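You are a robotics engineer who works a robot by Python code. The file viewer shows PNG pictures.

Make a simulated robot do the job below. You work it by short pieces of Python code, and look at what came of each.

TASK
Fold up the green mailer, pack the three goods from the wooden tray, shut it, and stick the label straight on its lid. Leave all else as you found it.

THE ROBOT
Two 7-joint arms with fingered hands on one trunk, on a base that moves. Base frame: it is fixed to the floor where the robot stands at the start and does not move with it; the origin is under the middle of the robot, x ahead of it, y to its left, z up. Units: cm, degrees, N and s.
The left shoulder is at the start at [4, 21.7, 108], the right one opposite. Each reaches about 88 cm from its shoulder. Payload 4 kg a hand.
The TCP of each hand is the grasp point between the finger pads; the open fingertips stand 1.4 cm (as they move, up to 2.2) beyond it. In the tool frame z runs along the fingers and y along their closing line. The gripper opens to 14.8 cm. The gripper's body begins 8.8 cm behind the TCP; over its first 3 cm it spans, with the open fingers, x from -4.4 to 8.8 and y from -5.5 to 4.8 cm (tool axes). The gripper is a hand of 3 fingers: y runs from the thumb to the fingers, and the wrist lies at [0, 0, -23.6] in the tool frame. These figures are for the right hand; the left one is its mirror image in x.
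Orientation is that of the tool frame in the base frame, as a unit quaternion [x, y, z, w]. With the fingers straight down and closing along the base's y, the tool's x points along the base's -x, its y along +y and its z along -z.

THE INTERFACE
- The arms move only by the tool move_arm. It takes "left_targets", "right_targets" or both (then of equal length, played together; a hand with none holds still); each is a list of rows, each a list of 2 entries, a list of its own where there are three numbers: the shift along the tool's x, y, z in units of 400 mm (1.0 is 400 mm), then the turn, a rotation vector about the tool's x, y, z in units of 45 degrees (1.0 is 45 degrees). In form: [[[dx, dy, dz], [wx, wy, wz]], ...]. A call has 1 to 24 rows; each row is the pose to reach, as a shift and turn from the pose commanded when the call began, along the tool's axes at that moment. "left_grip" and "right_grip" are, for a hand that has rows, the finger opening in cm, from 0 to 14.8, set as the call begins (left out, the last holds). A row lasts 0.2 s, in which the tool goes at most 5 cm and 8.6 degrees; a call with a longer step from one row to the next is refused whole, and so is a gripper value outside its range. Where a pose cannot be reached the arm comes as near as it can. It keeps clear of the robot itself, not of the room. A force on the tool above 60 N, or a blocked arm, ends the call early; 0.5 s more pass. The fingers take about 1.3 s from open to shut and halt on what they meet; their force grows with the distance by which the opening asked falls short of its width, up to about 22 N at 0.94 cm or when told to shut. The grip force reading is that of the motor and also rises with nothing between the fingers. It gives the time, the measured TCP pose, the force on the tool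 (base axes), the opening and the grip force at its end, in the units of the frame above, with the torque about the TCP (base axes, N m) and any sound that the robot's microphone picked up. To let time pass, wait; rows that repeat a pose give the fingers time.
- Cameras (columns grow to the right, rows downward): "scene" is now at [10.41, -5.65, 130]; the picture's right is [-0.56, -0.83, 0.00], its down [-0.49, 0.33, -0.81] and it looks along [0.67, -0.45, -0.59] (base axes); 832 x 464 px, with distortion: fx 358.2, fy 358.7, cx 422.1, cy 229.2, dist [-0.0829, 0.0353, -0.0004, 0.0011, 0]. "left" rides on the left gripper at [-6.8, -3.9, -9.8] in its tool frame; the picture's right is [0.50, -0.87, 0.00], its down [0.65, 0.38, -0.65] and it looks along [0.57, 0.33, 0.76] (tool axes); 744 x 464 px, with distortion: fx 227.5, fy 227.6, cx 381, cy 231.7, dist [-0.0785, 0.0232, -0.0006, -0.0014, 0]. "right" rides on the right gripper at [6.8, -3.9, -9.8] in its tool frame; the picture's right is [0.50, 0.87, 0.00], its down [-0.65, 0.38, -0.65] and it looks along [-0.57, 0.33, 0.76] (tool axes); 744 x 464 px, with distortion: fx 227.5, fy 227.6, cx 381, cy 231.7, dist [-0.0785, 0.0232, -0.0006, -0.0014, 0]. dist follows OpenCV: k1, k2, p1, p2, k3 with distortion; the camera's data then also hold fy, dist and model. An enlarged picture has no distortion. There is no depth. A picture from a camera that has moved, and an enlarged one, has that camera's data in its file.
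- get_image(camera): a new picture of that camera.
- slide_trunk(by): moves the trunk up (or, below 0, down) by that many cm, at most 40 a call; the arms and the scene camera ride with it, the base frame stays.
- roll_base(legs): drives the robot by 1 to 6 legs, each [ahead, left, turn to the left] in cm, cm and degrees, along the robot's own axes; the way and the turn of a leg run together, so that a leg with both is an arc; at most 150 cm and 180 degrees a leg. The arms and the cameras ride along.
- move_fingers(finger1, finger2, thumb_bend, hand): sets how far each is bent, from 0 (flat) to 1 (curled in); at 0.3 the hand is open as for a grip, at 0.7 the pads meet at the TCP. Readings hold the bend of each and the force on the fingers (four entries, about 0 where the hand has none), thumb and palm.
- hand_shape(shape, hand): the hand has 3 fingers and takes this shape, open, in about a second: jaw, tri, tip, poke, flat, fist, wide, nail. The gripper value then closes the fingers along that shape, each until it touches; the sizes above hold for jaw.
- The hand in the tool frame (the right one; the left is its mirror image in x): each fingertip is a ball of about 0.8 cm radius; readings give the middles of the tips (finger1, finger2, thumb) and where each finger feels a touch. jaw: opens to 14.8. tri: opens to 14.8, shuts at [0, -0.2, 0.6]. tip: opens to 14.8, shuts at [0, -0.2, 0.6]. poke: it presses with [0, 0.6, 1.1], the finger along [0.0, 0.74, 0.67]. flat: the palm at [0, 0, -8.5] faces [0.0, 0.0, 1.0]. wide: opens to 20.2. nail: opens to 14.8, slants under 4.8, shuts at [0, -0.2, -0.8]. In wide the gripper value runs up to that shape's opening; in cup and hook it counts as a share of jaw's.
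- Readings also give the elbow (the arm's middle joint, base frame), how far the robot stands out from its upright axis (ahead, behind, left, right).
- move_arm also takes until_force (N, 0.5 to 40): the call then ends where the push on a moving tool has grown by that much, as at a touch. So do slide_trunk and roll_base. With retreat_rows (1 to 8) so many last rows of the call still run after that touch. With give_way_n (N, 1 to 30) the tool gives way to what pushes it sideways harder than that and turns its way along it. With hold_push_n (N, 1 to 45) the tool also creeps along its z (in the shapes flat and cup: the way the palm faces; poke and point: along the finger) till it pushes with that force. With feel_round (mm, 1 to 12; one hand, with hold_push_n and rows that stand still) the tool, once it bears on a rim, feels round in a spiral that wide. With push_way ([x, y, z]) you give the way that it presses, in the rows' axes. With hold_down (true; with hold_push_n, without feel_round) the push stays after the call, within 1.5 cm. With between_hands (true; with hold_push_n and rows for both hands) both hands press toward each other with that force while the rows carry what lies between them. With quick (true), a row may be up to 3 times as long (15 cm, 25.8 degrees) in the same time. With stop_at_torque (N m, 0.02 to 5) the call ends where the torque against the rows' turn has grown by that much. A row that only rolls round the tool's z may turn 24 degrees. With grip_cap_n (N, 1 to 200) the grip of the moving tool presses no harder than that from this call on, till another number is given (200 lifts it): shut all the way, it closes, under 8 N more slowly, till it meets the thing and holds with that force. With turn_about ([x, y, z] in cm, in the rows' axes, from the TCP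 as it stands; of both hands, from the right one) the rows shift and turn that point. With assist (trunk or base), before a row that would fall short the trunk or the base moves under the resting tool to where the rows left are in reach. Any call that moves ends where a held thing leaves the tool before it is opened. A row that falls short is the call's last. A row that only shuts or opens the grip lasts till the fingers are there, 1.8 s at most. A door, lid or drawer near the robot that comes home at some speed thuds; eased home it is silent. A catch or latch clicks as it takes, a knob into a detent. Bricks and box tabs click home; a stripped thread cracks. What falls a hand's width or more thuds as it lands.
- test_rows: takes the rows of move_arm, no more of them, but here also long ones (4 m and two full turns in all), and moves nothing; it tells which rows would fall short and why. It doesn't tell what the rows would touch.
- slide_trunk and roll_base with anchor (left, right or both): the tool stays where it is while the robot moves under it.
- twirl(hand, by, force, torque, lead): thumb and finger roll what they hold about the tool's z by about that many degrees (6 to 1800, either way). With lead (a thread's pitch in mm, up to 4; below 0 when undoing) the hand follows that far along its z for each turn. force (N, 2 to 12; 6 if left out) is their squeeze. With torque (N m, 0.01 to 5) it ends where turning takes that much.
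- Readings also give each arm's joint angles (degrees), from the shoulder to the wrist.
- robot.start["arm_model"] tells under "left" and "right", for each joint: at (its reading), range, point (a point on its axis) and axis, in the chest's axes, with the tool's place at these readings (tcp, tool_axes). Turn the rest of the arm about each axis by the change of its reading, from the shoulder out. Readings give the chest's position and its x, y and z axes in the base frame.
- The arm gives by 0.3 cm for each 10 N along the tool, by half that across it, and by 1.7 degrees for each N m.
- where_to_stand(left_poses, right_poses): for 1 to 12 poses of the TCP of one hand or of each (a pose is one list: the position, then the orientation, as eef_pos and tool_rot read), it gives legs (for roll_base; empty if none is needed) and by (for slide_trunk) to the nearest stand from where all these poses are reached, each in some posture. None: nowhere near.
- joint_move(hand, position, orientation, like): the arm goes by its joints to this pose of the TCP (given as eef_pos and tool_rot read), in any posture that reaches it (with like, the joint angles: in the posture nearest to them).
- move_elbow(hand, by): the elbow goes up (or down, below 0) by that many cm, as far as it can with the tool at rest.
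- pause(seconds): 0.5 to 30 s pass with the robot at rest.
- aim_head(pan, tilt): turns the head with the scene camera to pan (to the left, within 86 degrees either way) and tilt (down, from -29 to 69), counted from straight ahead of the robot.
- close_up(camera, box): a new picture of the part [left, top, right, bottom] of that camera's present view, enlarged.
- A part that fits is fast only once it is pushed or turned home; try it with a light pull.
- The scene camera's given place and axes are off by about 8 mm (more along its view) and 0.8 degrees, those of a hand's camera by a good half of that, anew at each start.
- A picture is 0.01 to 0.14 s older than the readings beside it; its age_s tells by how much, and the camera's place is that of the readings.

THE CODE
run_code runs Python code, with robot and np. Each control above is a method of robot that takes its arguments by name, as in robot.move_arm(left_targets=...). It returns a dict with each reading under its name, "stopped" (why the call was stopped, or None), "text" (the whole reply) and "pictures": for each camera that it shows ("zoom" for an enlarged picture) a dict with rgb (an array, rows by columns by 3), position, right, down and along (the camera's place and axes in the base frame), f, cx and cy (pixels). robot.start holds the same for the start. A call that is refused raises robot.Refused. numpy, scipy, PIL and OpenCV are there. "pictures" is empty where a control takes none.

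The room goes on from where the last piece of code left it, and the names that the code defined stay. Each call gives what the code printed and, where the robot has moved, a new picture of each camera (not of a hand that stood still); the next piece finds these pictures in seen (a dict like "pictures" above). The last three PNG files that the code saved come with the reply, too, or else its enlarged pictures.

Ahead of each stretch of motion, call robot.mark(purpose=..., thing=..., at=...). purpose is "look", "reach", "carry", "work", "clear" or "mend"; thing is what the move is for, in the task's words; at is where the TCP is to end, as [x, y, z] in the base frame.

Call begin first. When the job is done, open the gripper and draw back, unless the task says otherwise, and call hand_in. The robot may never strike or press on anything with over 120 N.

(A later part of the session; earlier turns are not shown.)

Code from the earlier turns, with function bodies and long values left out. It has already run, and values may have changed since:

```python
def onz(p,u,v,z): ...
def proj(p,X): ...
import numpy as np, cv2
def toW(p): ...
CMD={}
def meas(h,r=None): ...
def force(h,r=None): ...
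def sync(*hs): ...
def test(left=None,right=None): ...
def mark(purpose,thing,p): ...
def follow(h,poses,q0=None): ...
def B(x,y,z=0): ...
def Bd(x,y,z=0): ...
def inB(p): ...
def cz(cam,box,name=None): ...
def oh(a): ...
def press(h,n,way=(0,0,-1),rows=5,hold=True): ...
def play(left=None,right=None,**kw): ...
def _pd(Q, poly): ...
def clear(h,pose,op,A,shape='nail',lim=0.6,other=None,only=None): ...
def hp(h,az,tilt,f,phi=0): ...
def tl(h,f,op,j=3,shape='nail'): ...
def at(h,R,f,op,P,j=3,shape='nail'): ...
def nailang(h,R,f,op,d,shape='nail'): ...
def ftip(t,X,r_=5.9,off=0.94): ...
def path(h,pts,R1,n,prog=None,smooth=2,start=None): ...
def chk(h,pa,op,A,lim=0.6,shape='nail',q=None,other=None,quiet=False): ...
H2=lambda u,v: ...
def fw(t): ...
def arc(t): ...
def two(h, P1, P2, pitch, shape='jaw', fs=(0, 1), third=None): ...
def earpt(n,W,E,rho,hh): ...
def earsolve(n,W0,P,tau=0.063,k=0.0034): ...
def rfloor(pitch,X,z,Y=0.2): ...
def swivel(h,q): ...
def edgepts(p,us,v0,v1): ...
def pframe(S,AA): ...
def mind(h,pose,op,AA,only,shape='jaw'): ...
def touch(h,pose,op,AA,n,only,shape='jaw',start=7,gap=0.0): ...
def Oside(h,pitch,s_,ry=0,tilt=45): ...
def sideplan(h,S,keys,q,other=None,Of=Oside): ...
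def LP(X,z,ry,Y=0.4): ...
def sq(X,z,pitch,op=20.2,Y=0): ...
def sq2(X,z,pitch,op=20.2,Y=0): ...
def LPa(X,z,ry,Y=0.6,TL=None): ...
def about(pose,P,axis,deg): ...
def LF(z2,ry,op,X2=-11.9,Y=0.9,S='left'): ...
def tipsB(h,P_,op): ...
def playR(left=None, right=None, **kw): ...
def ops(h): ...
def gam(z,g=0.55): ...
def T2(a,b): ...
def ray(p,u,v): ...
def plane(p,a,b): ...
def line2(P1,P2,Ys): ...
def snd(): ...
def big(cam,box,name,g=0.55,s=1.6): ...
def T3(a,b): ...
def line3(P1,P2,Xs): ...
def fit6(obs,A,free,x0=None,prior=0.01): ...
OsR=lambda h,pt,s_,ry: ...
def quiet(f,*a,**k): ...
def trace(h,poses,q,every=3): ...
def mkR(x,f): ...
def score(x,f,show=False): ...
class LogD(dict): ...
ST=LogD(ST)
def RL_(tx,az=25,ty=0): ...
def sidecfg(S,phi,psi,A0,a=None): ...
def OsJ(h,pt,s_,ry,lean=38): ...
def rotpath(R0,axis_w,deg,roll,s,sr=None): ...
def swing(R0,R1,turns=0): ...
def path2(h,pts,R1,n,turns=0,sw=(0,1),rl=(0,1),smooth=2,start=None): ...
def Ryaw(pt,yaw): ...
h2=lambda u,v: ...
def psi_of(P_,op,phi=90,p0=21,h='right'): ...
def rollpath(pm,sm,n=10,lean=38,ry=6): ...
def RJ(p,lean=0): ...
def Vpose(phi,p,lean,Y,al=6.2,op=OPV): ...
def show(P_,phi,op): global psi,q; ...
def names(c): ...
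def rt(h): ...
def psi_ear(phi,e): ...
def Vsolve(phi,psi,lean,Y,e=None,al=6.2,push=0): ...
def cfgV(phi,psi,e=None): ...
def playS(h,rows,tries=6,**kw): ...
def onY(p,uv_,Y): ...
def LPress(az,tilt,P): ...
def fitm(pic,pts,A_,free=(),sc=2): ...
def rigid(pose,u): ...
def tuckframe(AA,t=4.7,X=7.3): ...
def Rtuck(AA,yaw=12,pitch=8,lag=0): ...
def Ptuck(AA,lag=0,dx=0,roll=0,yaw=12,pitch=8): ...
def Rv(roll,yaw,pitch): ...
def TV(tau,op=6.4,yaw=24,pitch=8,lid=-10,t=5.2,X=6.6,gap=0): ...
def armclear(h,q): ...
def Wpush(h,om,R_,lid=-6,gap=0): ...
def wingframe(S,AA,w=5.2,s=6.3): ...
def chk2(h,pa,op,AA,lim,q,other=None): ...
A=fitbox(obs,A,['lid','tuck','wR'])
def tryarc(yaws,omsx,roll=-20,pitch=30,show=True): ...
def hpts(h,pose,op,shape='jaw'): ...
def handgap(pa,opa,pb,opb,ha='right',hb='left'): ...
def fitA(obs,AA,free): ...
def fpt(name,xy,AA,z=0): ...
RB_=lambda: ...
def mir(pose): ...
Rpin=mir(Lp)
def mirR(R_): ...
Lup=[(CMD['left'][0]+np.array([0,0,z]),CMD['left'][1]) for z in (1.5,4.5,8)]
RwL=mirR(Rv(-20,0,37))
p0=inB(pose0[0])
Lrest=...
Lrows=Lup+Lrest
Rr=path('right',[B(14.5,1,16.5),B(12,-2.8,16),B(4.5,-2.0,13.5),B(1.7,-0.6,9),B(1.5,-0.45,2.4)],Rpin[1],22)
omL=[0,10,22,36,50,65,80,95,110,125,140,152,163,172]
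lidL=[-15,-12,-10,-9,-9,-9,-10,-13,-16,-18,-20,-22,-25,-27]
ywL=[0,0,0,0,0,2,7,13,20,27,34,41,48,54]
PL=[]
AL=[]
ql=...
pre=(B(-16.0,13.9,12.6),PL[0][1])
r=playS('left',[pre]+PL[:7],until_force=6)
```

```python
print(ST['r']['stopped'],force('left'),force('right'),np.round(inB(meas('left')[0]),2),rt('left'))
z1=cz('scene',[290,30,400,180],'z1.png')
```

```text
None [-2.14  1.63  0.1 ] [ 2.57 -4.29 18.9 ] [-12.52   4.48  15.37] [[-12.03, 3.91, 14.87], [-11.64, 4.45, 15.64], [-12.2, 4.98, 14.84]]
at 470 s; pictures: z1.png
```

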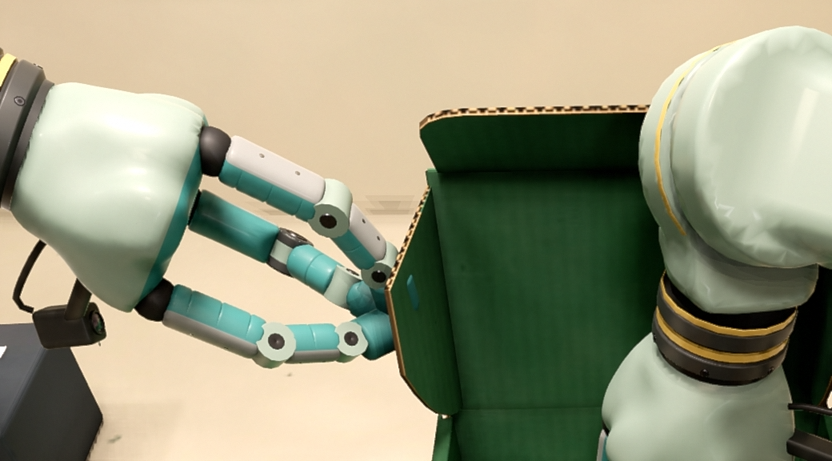

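```python
playS('left',PL[7:],until_force=5)
print(ST['r']['stopped'],force('left'),force('right'),np.round(inB(meas('left')[0]),2),rt('left'))
z1=cz('scene',[320,30,430,180],'z1.png')
```

```text
>> 473.9 ['stops so far: 1']
None [ 1.04 -0.61  0.6 ] [ 1.81 -2.9  18.  ] [-5.08  8.81 14.38] [[-4.2, 8.75, 13.77], [-4.38, 9.49, 14.66], [-5.19, 9.35, 13.96]]
at 474 s; pictures: scene, left, z1.png
```

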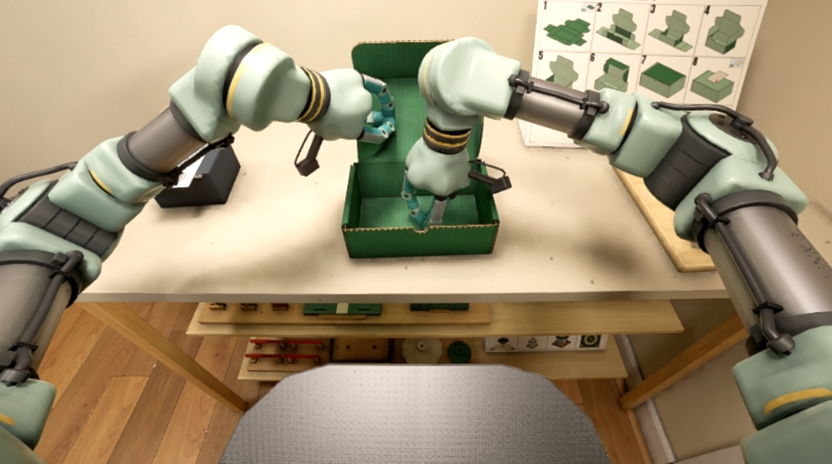

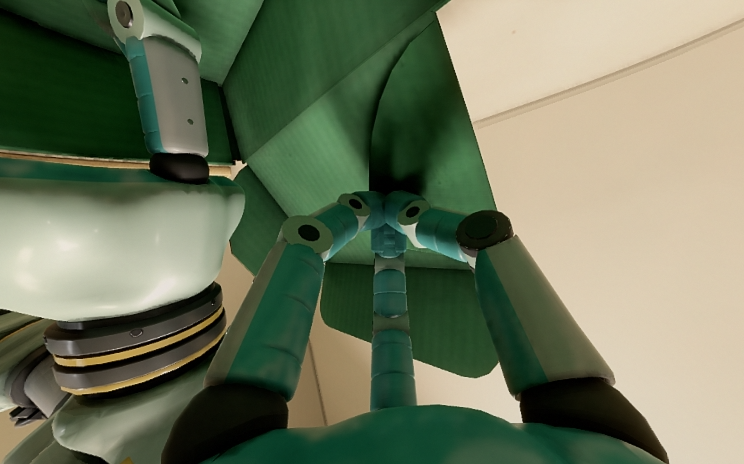

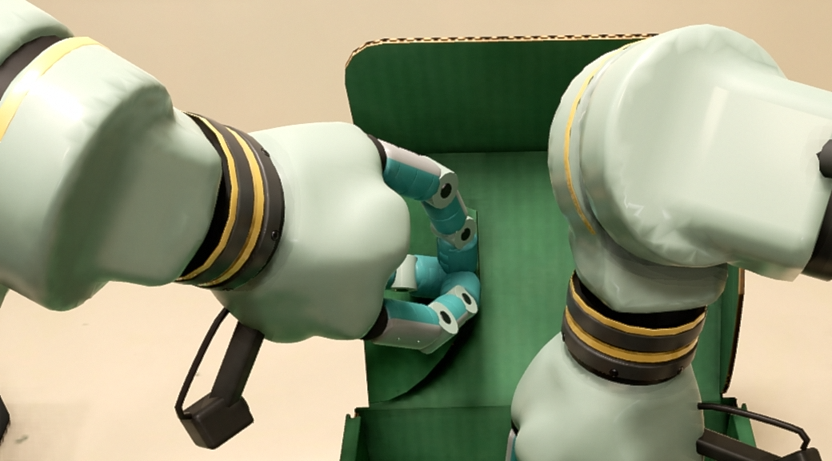

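```python
A4=fitA([(z1,'wL',(-16.15,24.2),(478,209)),(z1,'tuck',(-7,33.8),(385,38))],dict(A,wL=170,tuck=48.5),['lid','wL'])
for om in (160,165,170,175,180):
    a=dict(A4,wL=om); print(om,np.round(np.ravel(proj(z1,fpt('wL',(-16.15,24.2),a))),1))
rb=big('left',[0,0,744,464],'r.png',0.7,2)
```

```text
{'lid': -27.0, 'wL': 173.9} res [-1.7  2.5  0.5  0.7]
160 [468.9 209.1]
165 [472.4 209.9]
170 [475.  210.8]
175 [476.6 211.7]
180 [477.3 212.6]
at 474 s; pictures: r.png
```

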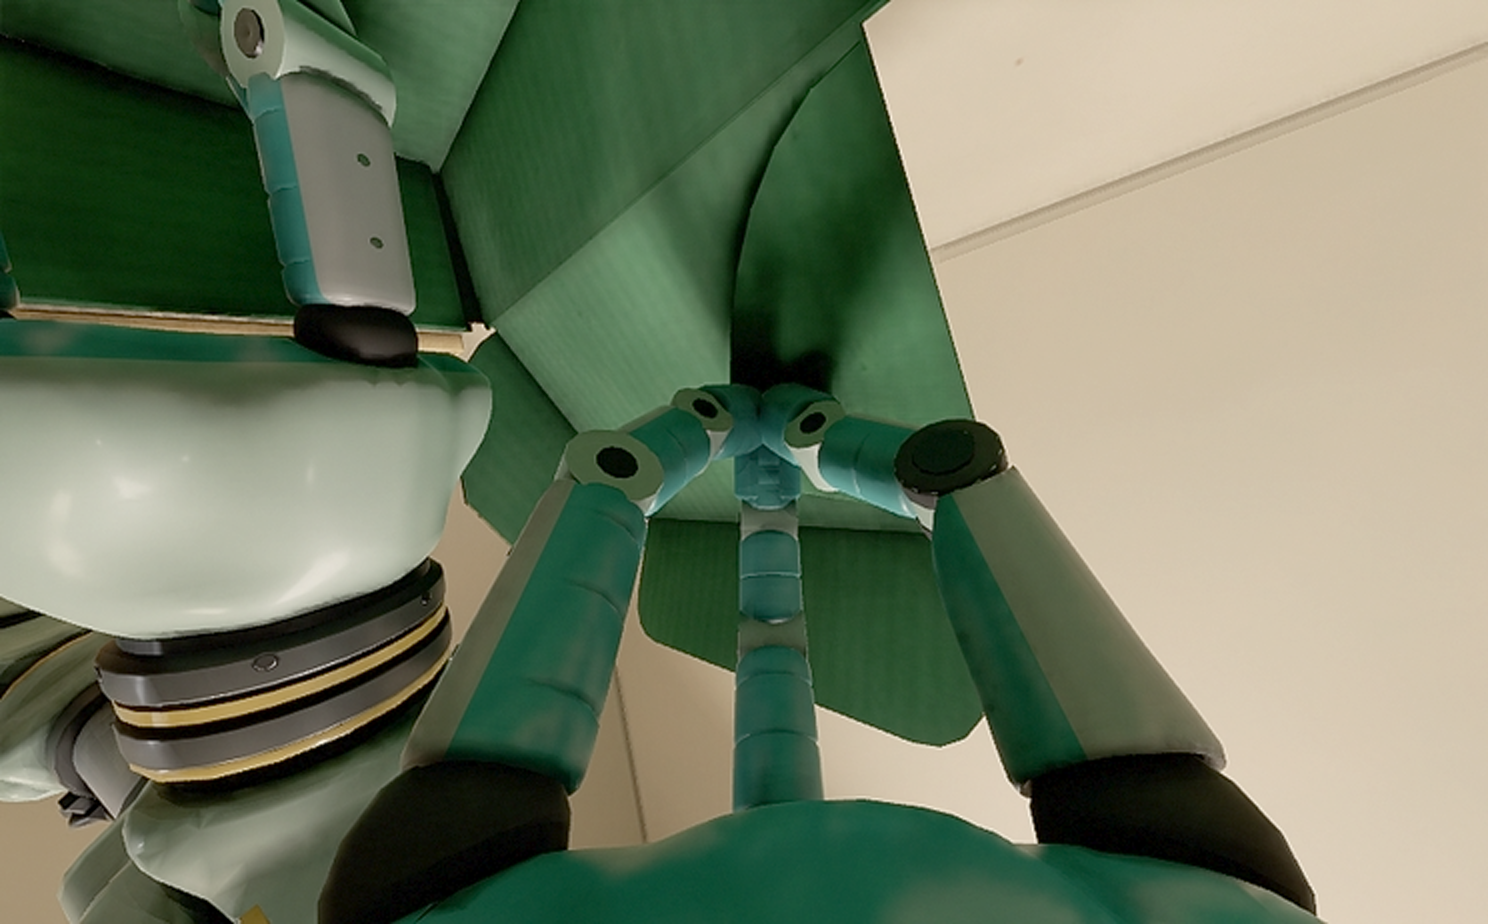

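```python
th=np.radians(32.5)
d=Bd(0.6,0,0)-1.2*Bd(0,np.sin(th),np.cos(th))+0.55*Bd(0,np.cos(th),-np.sin(th))
Pp=(CMD['left'][0]+d,CMD['left'][1])
print(handgap(meas('right'),0,Pp,0),clear('left',Pp,0,dict(A,lid=-28,wL=178),'jaw',1.0))
playS('left',[Pp,Pp,Pp],until_force=4)
print(force('left'),np.round(inB(meas('left')[0]),2),rt('left'))
z1=cz('scene',[320,30,430,180],'z1.png')
wingframe.__defaults__=(5.0,6.4)
back=[]
for om,y_,l_ in [(160,52,-24),(140,46,-22),(120,40,-21),(100,34,-20),(80,28,-19)]:
    pose,AA,dd=Wpush('left',om,mirR(Rv(-20,y_,36)),l_)
    back.append(pose)
mark('clear','left wing of the green mailer',back[-1][0])
playS('left',back)
print(force('left'),np.round(inB(meas('left')[0]),2),rt('left'))
z2=cz('scene',[320,30,430,180],'z2.png')
```

```text
(2.1, 'palm', 'f1mid') {'f1>lid': (0.78, 'tip', 'in'), 'f2>lid': (0.61, 'tip', 'in'), 'f3>lid': (0.12, 'tip', 'in'), 'f1>wL': (0.58, 'tip', 'out'), 'f2>wL': (0.41, 'tip', 'out'), 'f3>wL': (-0.04, 'tip', 'out')}
   >> 475.0 ['stops so far: 1']
[-0.65 -1.44  3.1 ] [-4.49  8.57 12.94] [[-3.61, 8.51, 12.33], [-3.78, 9.25, 13.22], [-4.6, 9.12, 12.52]]
   >> 477.2 ['stops so far: 1']
[ 0.25 -0.53  0.3 ] [-12.45   5.45  15.53] [[-11.68, 5.03, 14.92], [-11.55, 5.77, 15.81], [-12.31, 6.0, 15.11]]
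at 477 s; pictures: scene, left, z1.png, z2.png
```

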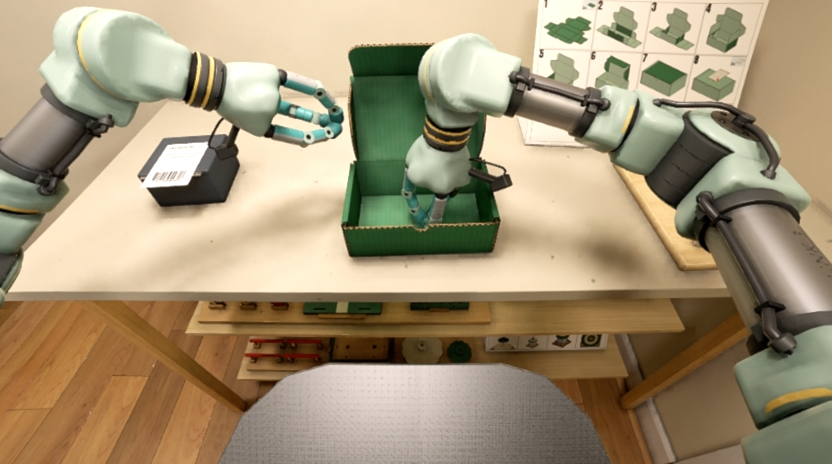

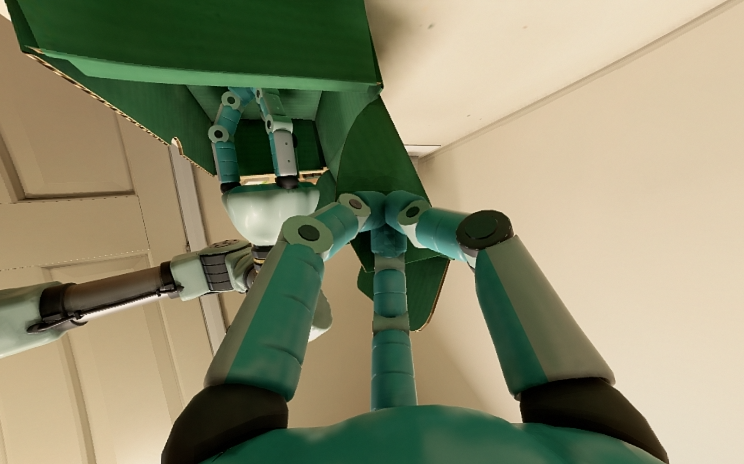

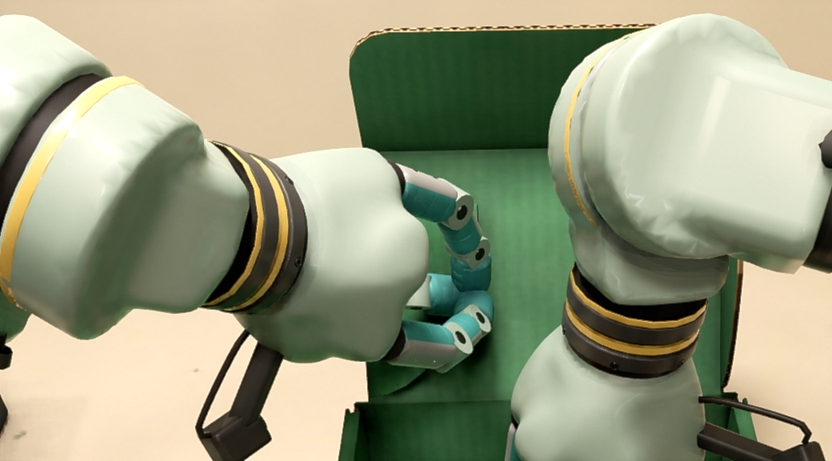

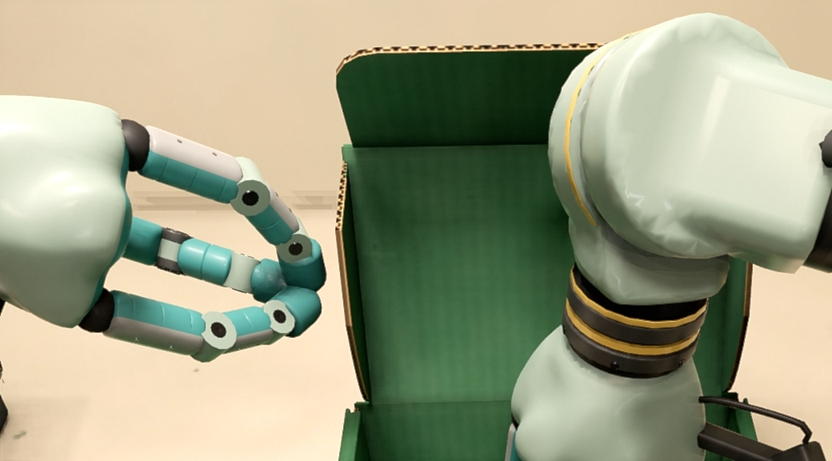

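```python
A5=fitA([(z2,'lid',(-9.72,27.1),(344,146)),(z2,'wL',(-16.15,24.2),(339,228)),(z2,'wL',(-16.15,19.6),(351,325)),(z2,'tuck',(-7,33.8),(373,47))],dict(A,wL=90),['lid','wL','tuck'])
for om in (85,90,95,100):
    a=dict(A5,wL=om); print(om,np.round(np.ravel(proj(z2,fpt('wL',(-16.15,24.2),a))),1),np.round(np.ravel(proj(z2,fpt('lid',(-9.72,27.1),a))),1))
z3=cz('scene',[335,60,375,180],'z3.png')
print(force('right'))
```

```text
{'lid': -15.8, 'wL': 92.7, 'tuck': 49.4} res [-1.3  1.1  0.6 -2.2 -0.6  3.2  5.3 -0. ]
85 [320.5 226.3] [342.6 147.2]
90 [332.9 226.1] [342.6 147.2]
95 [345.4 225.7] [342.6 147.2]
100 [357.9 225.2] [342.6 147.2]
[ 2.55 -3.49 19.2 ]
at 477 s; pictures: z3.png
```

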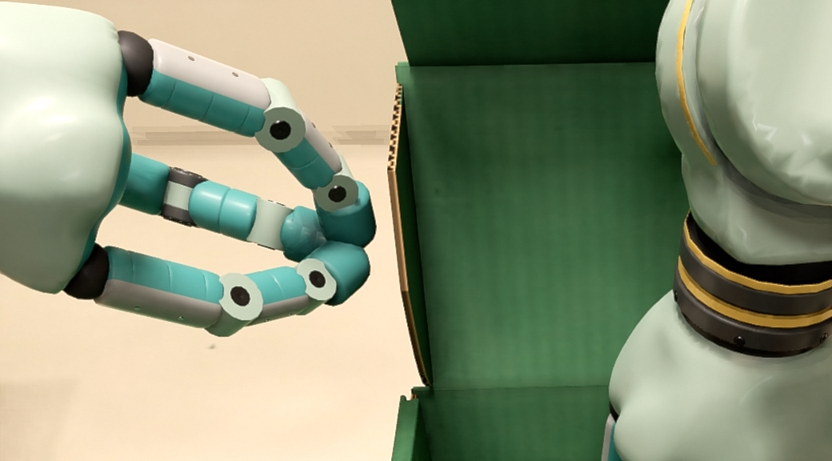

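```python
A.update(lid=-15.8,wL=92,wR=91.5,tuck=50)
from scipy.spatial.transform import Rotation as Rot
def Rth(phi,tilt=0,taz=60):
    f=np.radians(phi); y=-np.array([np.cos(f),np.sin(f),0]); z=np.array([0,0,-1.]); R_=np.column_stack([np.cross(y,z),y,z])
    t=np.radians(taz); ax=np.array([np.sin(t),-np.cos(t),0])   # tips swing toward azimuth taz
    return Rot.from_rotvec(ax*np.radians(tilt)).as_matrix()@R_
print(np.round(Rth(15,10)[:,2],2))
def gpose(c,axis,w,z,tilt=0,taz=60,phi=None):
    phi=axis-90 if phi is None else phi
    r_=(w+1.6)/1.5; R_=Rth(phi,tilt,taz)
    f=np.radians(phi)
    mid=np.array([c[0],c[1],z])       # middle of the tip plane over the thing
    p=mid+R_[:,1]*r_/4-R_[:,2]*0.6
    return (p,R_)
qr=ST['r']['right_joint angles']
for nm,c,ax,w,tl_ in [('crackle',(55.05,51.8),105,3.6,0),('crackle',(55.05,51.8),105,3.6,5),('crackle',(55.05,51.8),105,3.6,8),('strips',(46.85,49.35),109,3.3,0),('birds',(49.45,37.05),161.3,5.45,0)]:
    g=gpose(c,ax,w,86.3,tl_)
    rows=[(CMD['right'][0]+[0,0,12],CMD['right'][1]),(np.array([25,42,100.]),g[1]),(g[0]+[0,0,8],g[1]),g]
    q,e=follow('right',rows,qr)
    print(nm,tl_,np.round(g[0],1),np.round(q),round(float(e),2),round(float(armclear('right',q)),1))
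    print('   ',test(right=rows))
print(ST['r']['stands out'],ST['r']['robot x, y, heading'],ST['r']['trunk travel left (down, up)'])
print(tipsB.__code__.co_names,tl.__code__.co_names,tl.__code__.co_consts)
for op in (0,2,3.6,4.6,5.45,6.5,8): print(op,[np.round(tl('right',f,op,3,'jaw'),2).tolist() for f in (0,1,2)])
```

```text
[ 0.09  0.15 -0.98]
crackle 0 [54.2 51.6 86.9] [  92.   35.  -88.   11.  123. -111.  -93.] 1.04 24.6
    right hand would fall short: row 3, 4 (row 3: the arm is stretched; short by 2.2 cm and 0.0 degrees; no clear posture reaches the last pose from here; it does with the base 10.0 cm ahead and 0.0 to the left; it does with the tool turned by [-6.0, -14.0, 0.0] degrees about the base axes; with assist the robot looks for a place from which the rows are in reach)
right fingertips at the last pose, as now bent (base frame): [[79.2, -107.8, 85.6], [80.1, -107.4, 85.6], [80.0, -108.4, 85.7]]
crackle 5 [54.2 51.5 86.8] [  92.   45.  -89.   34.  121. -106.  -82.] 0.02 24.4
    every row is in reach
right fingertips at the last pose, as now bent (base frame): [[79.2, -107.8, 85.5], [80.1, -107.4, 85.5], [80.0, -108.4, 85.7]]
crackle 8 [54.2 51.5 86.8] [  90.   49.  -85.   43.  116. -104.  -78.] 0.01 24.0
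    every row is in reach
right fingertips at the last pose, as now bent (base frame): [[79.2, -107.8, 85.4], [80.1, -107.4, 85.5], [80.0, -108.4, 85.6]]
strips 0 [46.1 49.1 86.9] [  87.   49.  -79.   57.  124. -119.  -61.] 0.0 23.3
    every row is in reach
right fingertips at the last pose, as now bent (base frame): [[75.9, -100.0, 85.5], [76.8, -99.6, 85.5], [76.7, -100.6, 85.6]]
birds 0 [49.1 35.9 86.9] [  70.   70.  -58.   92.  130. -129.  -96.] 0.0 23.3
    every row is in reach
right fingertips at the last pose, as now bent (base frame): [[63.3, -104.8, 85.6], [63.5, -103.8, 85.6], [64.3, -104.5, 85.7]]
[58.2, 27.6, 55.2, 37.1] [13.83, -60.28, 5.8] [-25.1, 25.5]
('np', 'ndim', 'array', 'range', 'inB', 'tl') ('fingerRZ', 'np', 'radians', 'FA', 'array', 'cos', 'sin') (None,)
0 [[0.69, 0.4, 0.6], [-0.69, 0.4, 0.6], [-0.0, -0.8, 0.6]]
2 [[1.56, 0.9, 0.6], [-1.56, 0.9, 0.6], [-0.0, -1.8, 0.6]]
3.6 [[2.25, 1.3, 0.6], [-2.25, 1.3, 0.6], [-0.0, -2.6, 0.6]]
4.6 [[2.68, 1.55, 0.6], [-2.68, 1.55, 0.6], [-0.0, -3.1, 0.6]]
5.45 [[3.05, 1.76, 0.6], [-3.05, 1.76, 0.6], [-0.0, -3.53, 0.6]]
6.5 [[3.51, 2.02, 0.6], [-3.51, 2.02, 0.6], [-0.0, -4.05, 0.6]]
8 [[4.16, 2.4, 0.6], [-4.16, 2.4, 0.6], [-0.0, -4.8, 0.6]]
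at 477 s; pictures: scene
```

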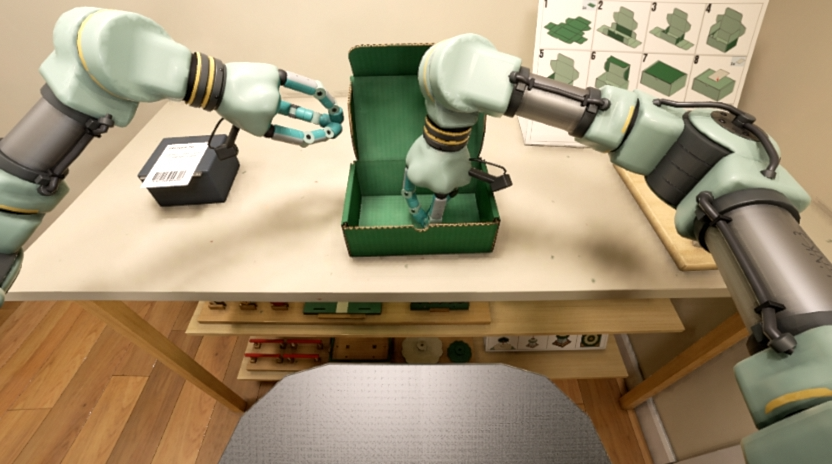

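```python
def settle(h,pose,op,AA,n,only,gap=0.0,start=6.0):
    d=start
    for i in range(60):
        m=mind(h,(pose[0]+n*d,pose[1]),op,AA,only)[0]
        if abs(m-gap)<0.015: break
        d-=(m-gap)*0.8
    return (pose[0]+n*d,pose[1])
def lidframe(AA,X,s):
    p=fpt('lid',(X,14.1+s),AA); e=fpt('lid',(X,15.1+s),AA)-p; e/=np.linalg.norm(e)
    n=np.cross(e,Bd(1,0,0))*1.0
    if n@(p-B(0,0,3))<0: n=-n
    return p,e,n
def theta(AA):
    e=lidframe(AA,0,5)[1]; return np.degrees(np.arctan2(e[2],-e@Bd(0,1,0)))
print(theta(A),np.round(lidframe(A,-7,10)[2],2))
def Lpush(h,th,R_,X,s,gap=0,**kw):
    AA=dict(A,**kw); AA['lid']=180-AA['B']-th
    p,e,n=lidframe(AA,X,s)
    pose=settle(h,(p-R_[:,2]*0.6,R_),0,AA,n,['lid'],gap)
    return pose,AA
for roll in (-20,0,-40):
  for pitch in (40,50):
    R_=mirR(Rv(roll,0,pitch)); out=[]
    ql=ST['r']['left_joint angles']
    for th in (111,90,60,35):
        pose,AA=Lpush('left',th,R_,-7.0,10.8)
        ql,e1=follow('left',[pose],ql)
        out.append((th,np.round(inB(pose[0]),1).tolist(),round(float(e1),1),{k:(v[0],v[1]) for k,v in clear('left',pose,0,AA,'jaw',0.5).items()}))
    print(roll,pitch); [print('   ',o) for o in out]
```

```text
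111.29999999999986 [-0.04  0.93 -0.36]
-20 40
    (111, [-7.5, 14.2, 16.6], 0.0, {'f1>lid': (0.0, 'mid'), 'f1>wL': (0.0, 'mid')})
    (90, [-7.5, 10.6, 18.4], 0.0, {'f1>lid': (0.01, 'mid'), 'f1>wL': (0.01, 'mid')})
    (60, [-7.5, 4.5, 18.4], 0.0, {'f1>lid': (0.01, 'mid'), 'f1>wL': (0.01, 'mid')})
    (35, [-7.5, -0.2, 15.6], 0.0, {'f1>lid': (0.01, 'mid'), 'f1>tuck': (0.23, 'mid'), 'f1>wL': (0.04, 'mid')})
-20 50
    (111, [-7.4, 14.4, 16.6], 0.0, {'f1>lid': (0.01, 'mid'), 'f1>wL': (0.01, 'mid')})
    (90, [-7.4, 10.6, 18.5], 0.0, {'f1>lid': (0.01, 'mid'), 'f1>wL': (0.01, 'mid')})
    (60, [-7.4, 4.3, 18.3], 0.0, {'f1>lid': (0.01, 'mid'), 'f1>tuck': (0.29, 'mid'), 'f1>wL': (0.01, 'mid')})
    (35, [-7.4, -0.4, 15.4], 0.0, {'f1>lid': (0.01, 'dist'), 'f1>tuck': (0.19, 'dist'), 'f1>wL': (0.18, 'dist')})
0 40
    (111, [-7.5, 14.5, 16.4], 0.0, {'f2>lid': (0.01, 'mid'), 'f2>tuck': (0.01, 'mid')})
    (90, [-7.5, 9.7, 18.4], 0.0, {'f1>lid': (0.01, 'mid'), 'f2>lid': (0.21, 'dist'), 'f2>tuck': (0.21, 'dist'), 'f1>wL': (0.01, 'mid')})
    (60, [-7.5, 4.0, 18.1], 0.0, {'f1>lid': (0.0, 'mid'), 'f1>wL': (0.0, 'mid')})
    (35, [-7.5, -0.2, 15.6], 0.0, {'f1>lid': (0.01, 'dist'), 'f1>wL': (0.04, 'dist')})
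0 50
    (111, [-7.4, 14.5, 16.5], 0.0, {'f2>lid': (0.0, 'mid'), 'f2>tuck': (0.0, 'mid')})
    (90, [-7.4, 9.7, 18.5], 0.0, {'f1>lid': (0.01, 'mid'), 'f2>lid': (0.19, 'dist'), 'f2>tuck': (0.19, 'dist'), 'f1>wL': (0.01, 'mid')})
    (60, [-7.4, 3.8, 18.1], 0.0, {'f1>lid': (0.01, 'dist'), 'f1>wL': (0.03, 'dist')})
    (35, [-7.4, -0.4, 15.4], 0.0, {'f1>lid': (0.01, 'dist'), 'f1>wL': (0.03, 'dist')})
-40 40
    (111, [-7.5, 15.2, 16.2], 0.0, {'f1>lid': (0.01, 'mid'), 'f1>wL': (0.01, 'mid')})
    (90, [-7.5, 11.4, 18.4], 0.0, {'f1>lid': (0.01, 'mid'), 'f1>wL': (0.01, 'mid')})
    (60, [-7.5, 4.6, 18.5], 0.0, {'f1>lid': (0.01, 'mid'), 'f1>tuck': (0.09, 'mid'), 'f1>wL': (0.19, 'mid')})
    (35, [-7.5, -0.3, 15.4], 0.0, {'f1>lid': (0.01, 'dist'), 'f1>tuck': (0.03, 'dist'), 'f1>wL': (0.47, 'mid')})
-40 50
    (111, [-7.4, 15.7, 16.1], 0.0, {'f1>lid': (0.01, 'mid'), 'f1>wL': (0.01, 'mid')})
    (90, [-7.4, 11.6, 18.5], 0.0, {'f1>lid': (0.01, 'mid'), 'f1>tuck': (0.35, 'mid'), 'f1>wL': (0.16, 'mid')})
    (60, [-7.4, 4.4, 18.4], 0.0, {'f1>lid': (0.0, 'mid'), 'f1>tuck': (0.0, 'mid'), 'f1>wL': (0.35, 'mid')})
    (35, [-7.4, -0.4, 15.3], 0.0, {'f1>lid': (0.01, 'dist'), 'f1>tuck': (0.01, 'dist')})
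at 477 s; pictures: none, as the robot has not moved
```

```python
def contacts(h,pose,AA,lim=0.5,op=0):
    return {k:(v[0],v[1]) for k,v in clear(h,pose,op,AA,'jaw',lim).items()}
for roll,yaw,pitch in [(0,0,35),(0,-10,35),(10,-10,40),(0,-15,45),(20,-15,45),(-20,-15,45)]:
    R_=mirR(Rv(roll,yaw,pitch)); out=[]
    ql=ST['r']['left_joint angles']
    for th in (111,90,60,35):
        pose,AA=Lpush('left',th,R_,0.0,10.3)
        ql,e1=follow('left',[pose],ql)
        out.append((th,np.round(inB(pose[0]),1).tolist(),round(float(e1),1),round(float(ql[3])),contacts('left',pose,AA,0.8)))
    print(roll,yaw,pitch); [print('   ',o) for o in out]
```

```text
0 0 35
    (111, [-0.5, 15.6, 15.5], 0.0, 47, {'f1>lid': (0.66, 'prox'), 'palm>lid': (0.0, ''), 'f2>lid': (0.66, 'mid'), 'palm>tuck': (0.27, ''), 'f2>tuck': (0.63, 'mid'), 'f1>wL': (0.66, 'prox'), 'palm>wL': (0.16, '')})
    (90, [-0.5, 10.8, 17.9], 0.0, 67, {'f1>lid': (0.0, 'prox'), 'palm>lid': (0.12, ''), 'f1>tuck': (0.17, 'prox'), 'palm>tuck': (0.37, ''), 'f1>wL': (0.05, 'prox'), 'palm>wL': (0.52, '')})
    (60, [-0.5, 4.9, 18.0], 0.0, 86, {'f1>lid': (0.01, 'mid'), 'f1>tuck': (0.69, 'prox')})
    (35, [-0.5, 0.4, 15.6], 0.0, 100, {'f1>lid': (0.01, 'mid'), 'f1>tuck': (0.46, 'mid')})
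0 -10 35
    (111, [-0.5, 14.6, 15.9], 0.0, 27, {'palm>lid': (0.77, ''), 'f2>lid': (0.0, 'mid'), 'f2>tuck': (0.0, 'mid')})
    (90, [-0.5, 9.7, 17.9], 0.0, 58, {'f1>lid': (0.01, 'mid'), 'palm>lid': (0.75, ''), 'f2>lid': (0.04, 'mid'), 'f1>tuck': (0.65, 'prox'), 'f2>tuck': (0.04, 'mid'), 'f1>wL': (0.51, 'prox')})
    (60, [-0.5, 4.2, 17.6], 0.0, 78, {'f1>lid': (0.0, 'mid')})
    (35, [-0.5, 0.3, 15.2], 0.0, 91, {'f1>lid': (0.01, 'dist')})
10 -10 40
    (111, [-0.5, 15.2, 15.7], 0.1, 18, {'f2>lid': (0.01, 'mid'), 'f2>tuck': (0.01, 'mid')})
    (90, [-0.5, 10.2, 17.9], 0.0, 55, {'f2>lid': (0.01, 'mid'), 'f2>tuck': (0.01, 'mid')})
    (60, [-0.5, 3.8, 17.4], 0.0, 79, {'f1>lid': (0.01, 'dist'), 'f2>lid': (0.45, 'dist'), 'f2>tuck': (0.55, 'dist')})
    (35, [-0.5, 0.1, 15.0], 0.0, 91, {'f1>lid': (0.0, 'dist')})
0 -15 45
    (111, [-0.4, 14.7, 15.9], 0.7, 12, {'f2>lid': (0.0, 'mid'), 'f2>tuck': (0.0, 'mid')})
    (90, [-0.4, 9.8, 18.0], 0.0, 48, {'f1>lid': (0.54, 'mid'), 'f2>lid': (0.0, 'mid'), 'f2>tuck': (0.0, 'mid')})
    (60, [-0.4, 3.8, 17.4], 0.0, 74, {'f1>lid': (0.01, 'dist'), 'f2>lid': (0.47, 'tip'), 'f2>tuck': (0.79, 'dist')})
    (35, [-0.4, -0.0, 14.9], 0.0, 87, {'f1>lid': (0.01, 'dist'), 'f2>lid': (0.75, 'tip')})
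20 -15 45
    (111, [-0.4, 15.8, 15.5], 1.4, 11, {'f2>lid': (0.01, 'mid'), 'f2>tuck': (-0.0, 'mid')})
    (90, [-0.4, 10.5, 18.0], 0.0, 44, {'f2>lid': (0.0, 'mid'), 'f2>tuck': (0.0, 'mid')})
    (60, [-0.4, 3.6, 17.3], 0.0, 74, {'f1>lid': (0.23, 'tip'), 'f2>lid': (0.01, 'dist'), 'f2>tuck': (0.01, 'dist')})
    (35, [-0.4, -0.1, 14.7], 0.0, 87, {'f1>lid': (0.01, 'tip'), 'f2>lid': (0.36, 'tip')})
-20 -15 45
    (111, [-0.4, 14.6, 16.0], 0.7, 12, {'f1>lid': (0.0, 'prox'), 'f1>tuck': (0.0, 'prox')})
    (90, [-0.4, 10.4, 18.0], 0.0, 45, {'f1>lid': (0.01, 'mid'), 'f1>tuck': (0.26, 'prox')})
    (60, [-0.4, 4.1, 17.6], 0.0, 72, {'f1>lid': (0.01, 'mid'), 'f1>tuck': (0.21, 'mid')})
    (35, [-0.4, 0.0, 14.9], 0.0, 87, {'f1>lid': (0.01, 'dist'), 'f1>tuck': (0.74, 'mid')})
at 477 s; pictures: none, as the robot has not moved
```

```python
RlL=mirR(Rv(0,-8,35))
Lw,_=Lpush('left',111.3,RlL,-2.0,10.3,gap=1.8); pw=inB(Lw[0]); print(np.round(pw,1))
Rup=[(B(1.2,y,z),CMD['right'][1]) for y,z in ((-0.5,3.5),(-0.7,7),(-1.4,10.5),(-2.2,13))]
Gc=gpose((55.05,51.8),105,3.6,86.3,6.5)
Hc=(Gc[0]-Gc[1][:,2]*7.5,Gc[1])
Rr=path('right',[B(9,-3.5,14.5),B(25,-3,14.5),np.array([45,45,98.5]),Hc[0]],Hc[1],17,start=Rup[-1])
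Lr=path('left',[B(-14.5,7,17),B(-15,14.5,17.5),B(-10,pw[1]+0.3,pw[2]+1),B(*pw)],RlL,17)
ql=ST['r']['left_joint angles'];qr=follow('right',Rup,ST['r']['right_joint angles'])[0]
for p_ in Rup: print(contacts('right',p_,A,1.3))
for i,(a,b) in enumerate(zip(Lr,Rr)):
    ql,e1=follow('left',[a],ql); qr,e2=follow('right',[b],qr)
    print(np.round(inB(a[0]),1),np.round(b[0],1),round(float(e1),1),round(float(e2),1),round(float(armclear('left',ql))),round(float(armclear('right',qr))),contacts('left',a,A,1.7),contacts('right',b,A,2,7.8))
print(np.round(ql),np.round(qr))
```

```text
[-2.5 16.9 15. ]
{}
{}
{}
{}
[-13.2   6.1  15.9] [ 3.9 39.1 98.7] 0.0 0.0 18 30 {} {'f3>wR': (1.6, 'mid')}
[-13.9   6.9  16.5] [ 6.7 38.8 99.2] 0.0 0.0 18 30 {} {}
[-14.4   8.   16.9] [10.1 38.7 99.6] 0.0 0.0 18 30 {} {}
[-14.6   9.3  17.1] [13.6 38.7 99.8] 0.0 0.0 18 31 {} {}
[-14.8  10.8  17.3] [17.1 39.  99.8] 0.0 0.0 18 31 {} {}
[-14.8  12.3  17.3] [20.7 39.2 99.8] 0.0 0.0 19 31 {} {}
[-14.6  13.7  17.3] [24.2 39.7 99.7] 0.0 0.0 20 31 {} {}
[-14.   14.8  17.2] [27.6 40.3 99.6] 0.0 0.0 20 31 {} {}
[-12.9  15.6  16.8] [31.1 41.2 99.4] 0.0 0.0 21 31 {} {}
[-11.6  16.3  16.5] [34.5 42.1 99.2] 0.0 0.0 21 30 {} {}
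[-10.3  16.8  16.1] [37.9 43.  99. ] 0.0 0.0 22 30 {} {}
[-8.9 17.  15.8] [41.3 44.  98.7] 0.0 0.0 23 30 {} {}
[-7.4 17.1 15.6] [44.5 45.2 98.1] 0.0 0.0 23 29 {} {}
[-5.9 17.  15.4] [47.5 46.7 97.2] 0.0 0.0 24 28 {} {}
[-4.5 17.  15.2] [50.  48.3 96.1] 0.0 0.0 25 27 {} {}
[-3.4 16.9 15.1] [52.1 49.7 95.1] 0.3 0.0 26 27 {} {}
[-2.5 16.9 15. ] [53.8 50.8 94.3] 0.5 0.0 26 27 {} {}
[ 93.   5. -65.  11. -98. 115. -32.] [  94.   46.  -71.   40.  116. -124.  -70.]
at 477 s; pictures: none, as the robot has not moved
```

```python
mark('reach','crackle bar in the wooden tray',Gc[0])
r=play(right=Rup)
off=meas('right')[0]-CMD['right'][0]; print(np.round(off,2))
sync('right')
Rr=path('right',[B(9,-3.8,14.5),B(25,-3,14.5),np.array([45,45,98.5]),Hc[0]],Hc[1],16)
r=playR(right=Rr,rg=7.8)
print(ST['r']['stopped'],np.round(meas('right')[0],2),ST['r']['right_opening'],ST['r']['right_bend'])
rb=big('right',[0,0,744,464],'r.png',0.9,2)
```

```text
>> 478.4 ['stops so far: 1']
[-0.04  0.24 -0.99]
   >> 482.8 ['stops so far: 1']
None [53.79 50.6  94.45] 7.68 [0.49, 0.49, 0.5]
at 483 s; pictures: scene, right, r.png
```

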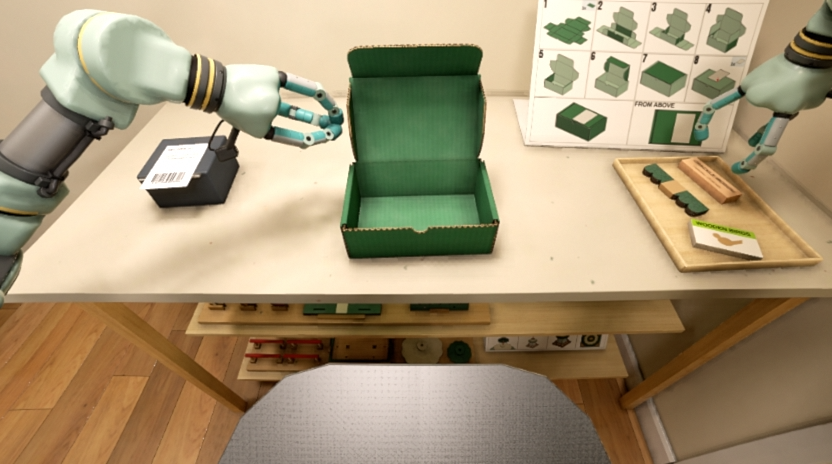

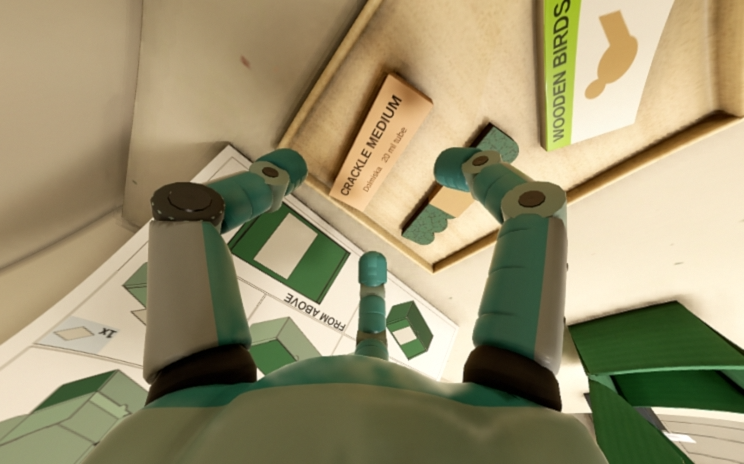

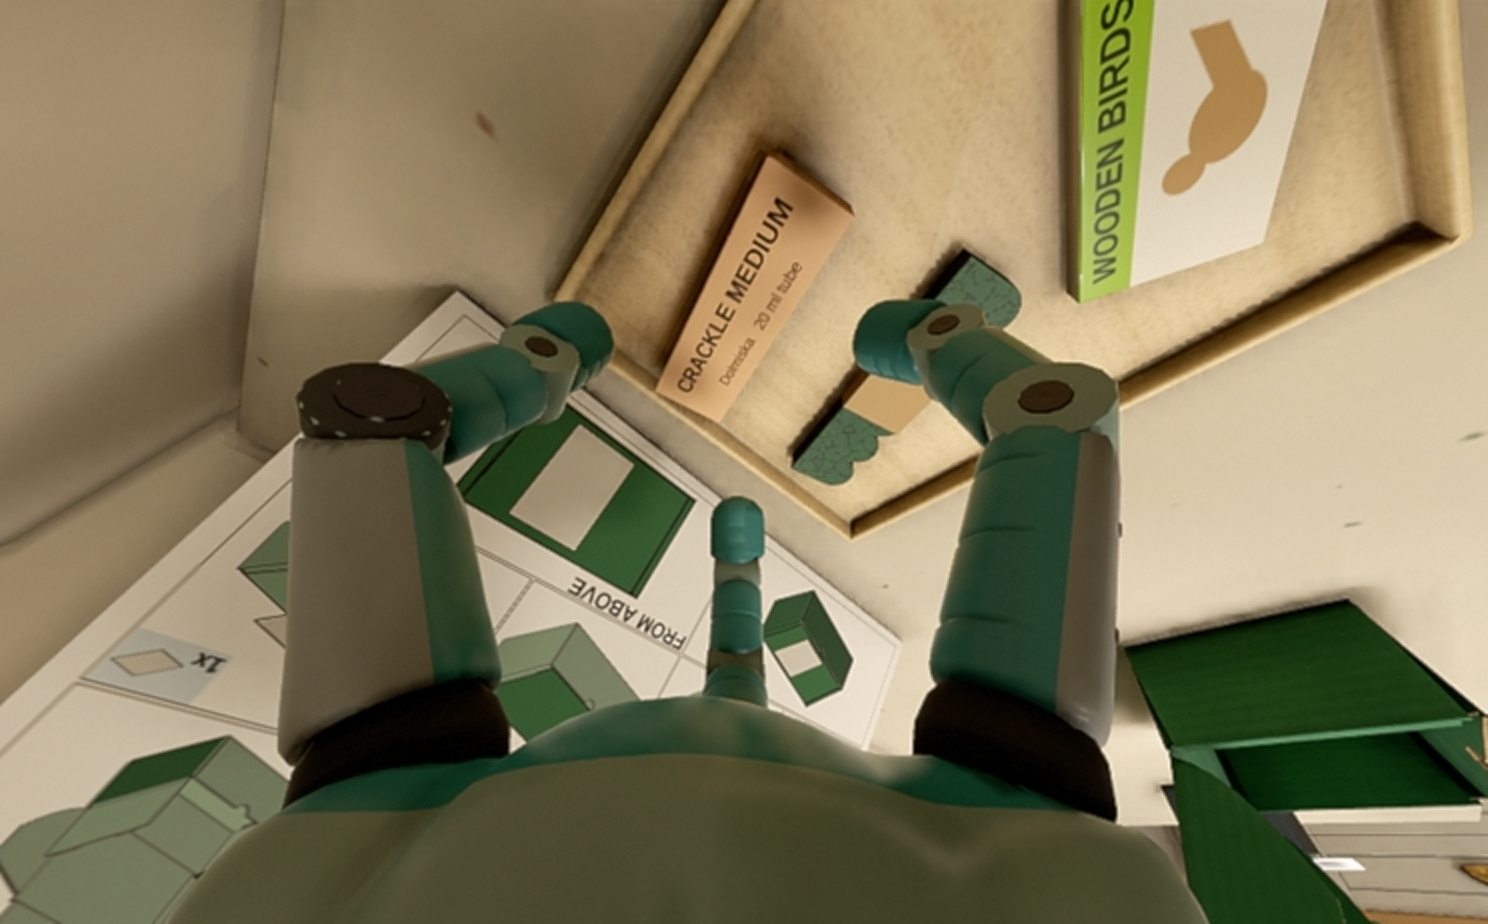

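```python
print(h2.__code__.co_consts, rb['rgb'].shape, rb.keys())
def ponz(pic,u,v,z): return np.round(onz(pic,*h2(u,v),z),2)
cr=[ponz(rb,u,v,86.97) for u,v in [(768,154),(853,211),(719,421),(657,390)]]
print(np.array(cr), np.mean(cr,0))
print('rim',[ponz(rb,u,v,86.65) for u,v in [(740,5),(570,300),(850,530),(1455,235),(640,375)]])
print('birds',[ponz(rb,u,v,86.52) for u,v in [(1080,301),(1265,243),(1327,0),(1083,0)]])
print('strips',[ponz(rb,u,v,86.52) for u,v in [(970,254),(1020,290),(795,466),(840,484),(845,403),(890,433)]])
s1=cz('scene',[600,140,832,280],'s1.png')
s2=cz('scene',[330,30,510,270],'s2.png')
s3=cz('scene',[520,0,780,155],'s3.png')
```

```text
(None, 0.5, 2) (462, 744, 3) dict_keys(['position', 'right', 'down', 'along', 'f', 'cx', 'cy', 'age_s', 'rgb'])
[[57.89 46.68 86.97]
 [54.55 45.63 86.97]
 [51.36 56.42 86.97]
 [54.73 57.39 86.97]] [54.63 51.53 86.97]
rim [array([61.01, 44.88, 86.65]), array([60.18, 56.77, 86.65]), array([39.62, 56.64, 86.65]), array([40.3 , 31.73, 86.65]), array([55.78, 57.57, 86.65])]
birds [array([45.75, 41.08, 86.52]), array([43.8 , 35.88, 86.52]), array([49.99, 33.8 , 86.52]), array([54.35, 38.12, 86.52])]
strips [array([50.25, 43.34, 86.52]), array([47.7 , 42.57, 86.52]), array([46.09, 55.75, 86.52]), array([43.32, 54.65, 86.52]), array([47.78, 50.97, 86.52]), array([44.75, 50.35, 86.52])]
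at 483 s; pictures: s1.png, s2.png, s3.png
```

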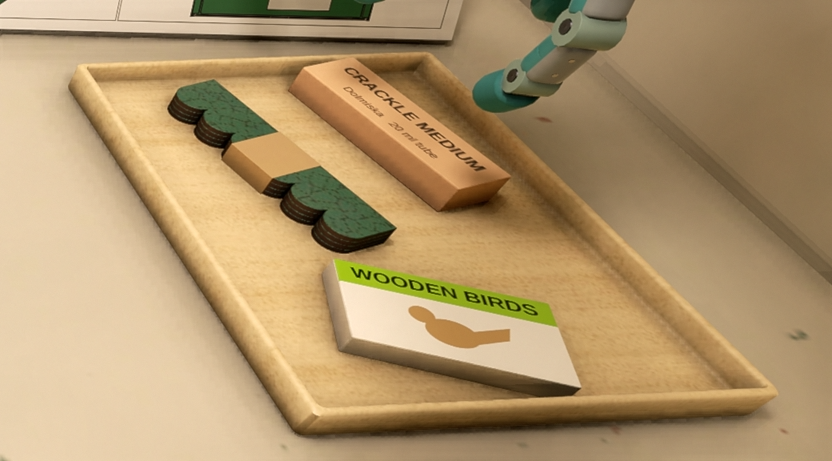

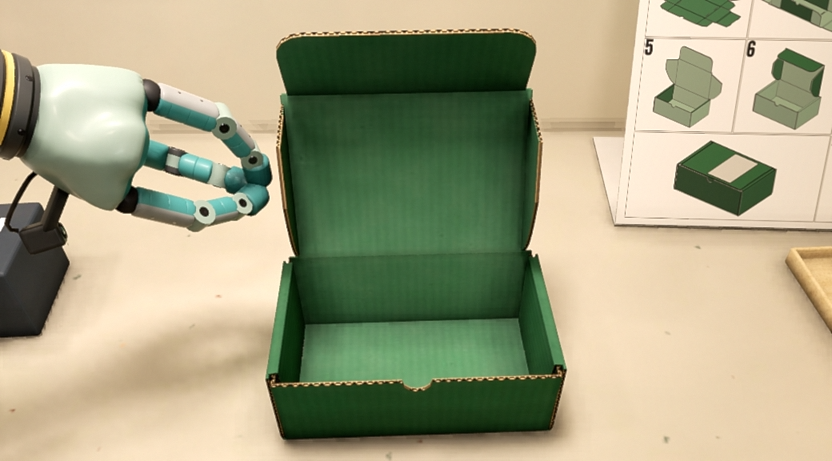

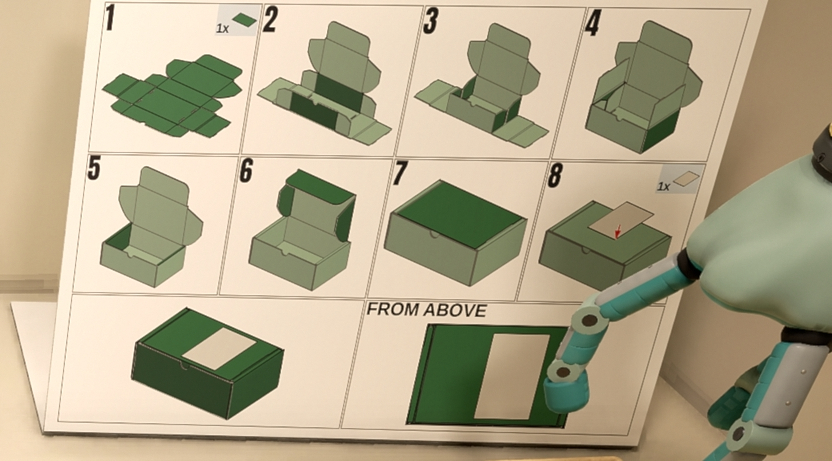

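```python
cardpic=cz('right',[215,185,365,305],'card.png')
def gpose2(c,phi,w,z,tilt=0,taz=60,r_=None):
    r_=(w+1.6)/1.5 if r_ is None else r_
    R_=Rth(phi,tilt,taz)
    return (np.array([c[0],c[1],z])+R_[:,1]*r_/4-R_[:,2]*0.6,R_)
qr=ST['r']['right_joint angles']
for t_ in (2,2.5,3,3.5):
    g=gpose2((54.72,51.45),16,3.6,86.45,t_,r_=4.1)
    rows=path('right',[g[0]+[-0.1,-0.2,3],g[0]],g[1],5)
    q,e=follow('right',rows,qr); print(t_,np.round(q),round(float(e),2),test(right=rows).split('\n')[0][:150])
print(rt('right'), [np.round(toW(np.array(p)),2) for p in ST['r']['right_fingertips']] if False else ST['r']['right_fingertips'])
```

```text
2 [  87.   42.  -68.   30.  111. -118.  -80.] 0.0 every row is in reach
2.5 [  86.   43.  -68.   32.  111. -117.  -79.] 0.0 every row is in reach
3 [  86.   43.  -68.   34.  111. -117.  -78.] 0.0 every row is in reach
3.5 [  86.   44.  -68.   36.  111. -117.  -78.] 0.0 every row is in reach
[[52.53, 2.59, 8.01], [50.76, 10.4, 8.72], [58.5, 7.97, 8.96]] [[3.98, 2.37, 0.63], [-4.06, 2.31, 0.58], [0.03, -4.7, 0.57]]
at 483 s; pictures: scene, card.png
```

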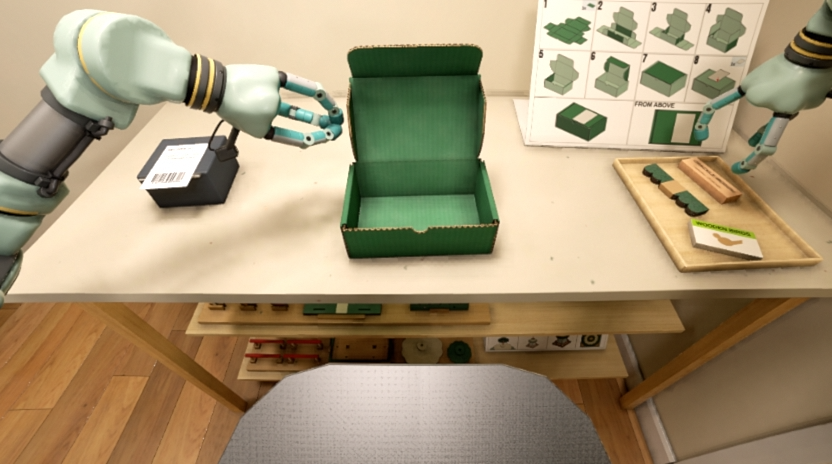

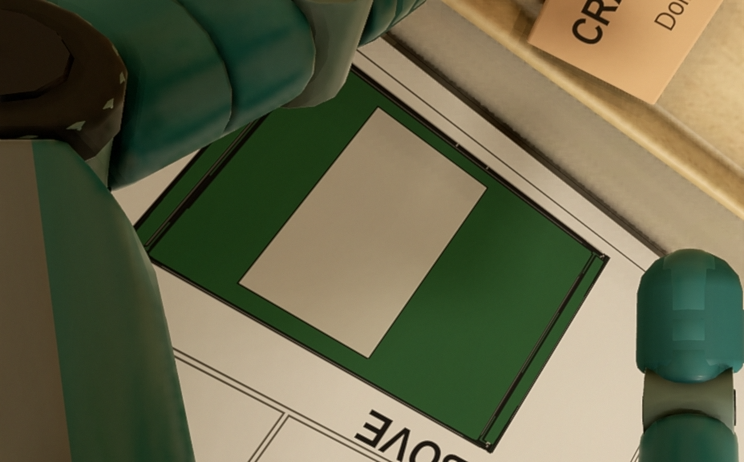

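```python
g=gpose2((54.72,51.45),16,3.6,86.35,1.5,r_=4.2)
rows=path('right',[g[0]+[-0.05,-0.1,4],g[0]+[0,0,1.0]],g[1],4)
play(right=rows)
print(np.round(meas('right')[0]-CMD['right'][0],2))
play(right=[g],until_force=3)
print(ST['r']['stopped'],np.round(meas('right')[0],2),force('right'),[round(t[2]+85.3,2) for t in rt('right')])
rb=big('right',[0,0,744,464],'r.png',0.9,2)
```

```text
>> 484.5 ['stops so far: 1']
[-0.14  0.21  0.13]
   >> 485.3 ['stops so far: 1']
None [53.67 51.15 87.16] [ 0.06 -0.41  1.3 ] [86.48, 86.6, 86.69]
at 485 s; pictures: scene, right, r.png
```

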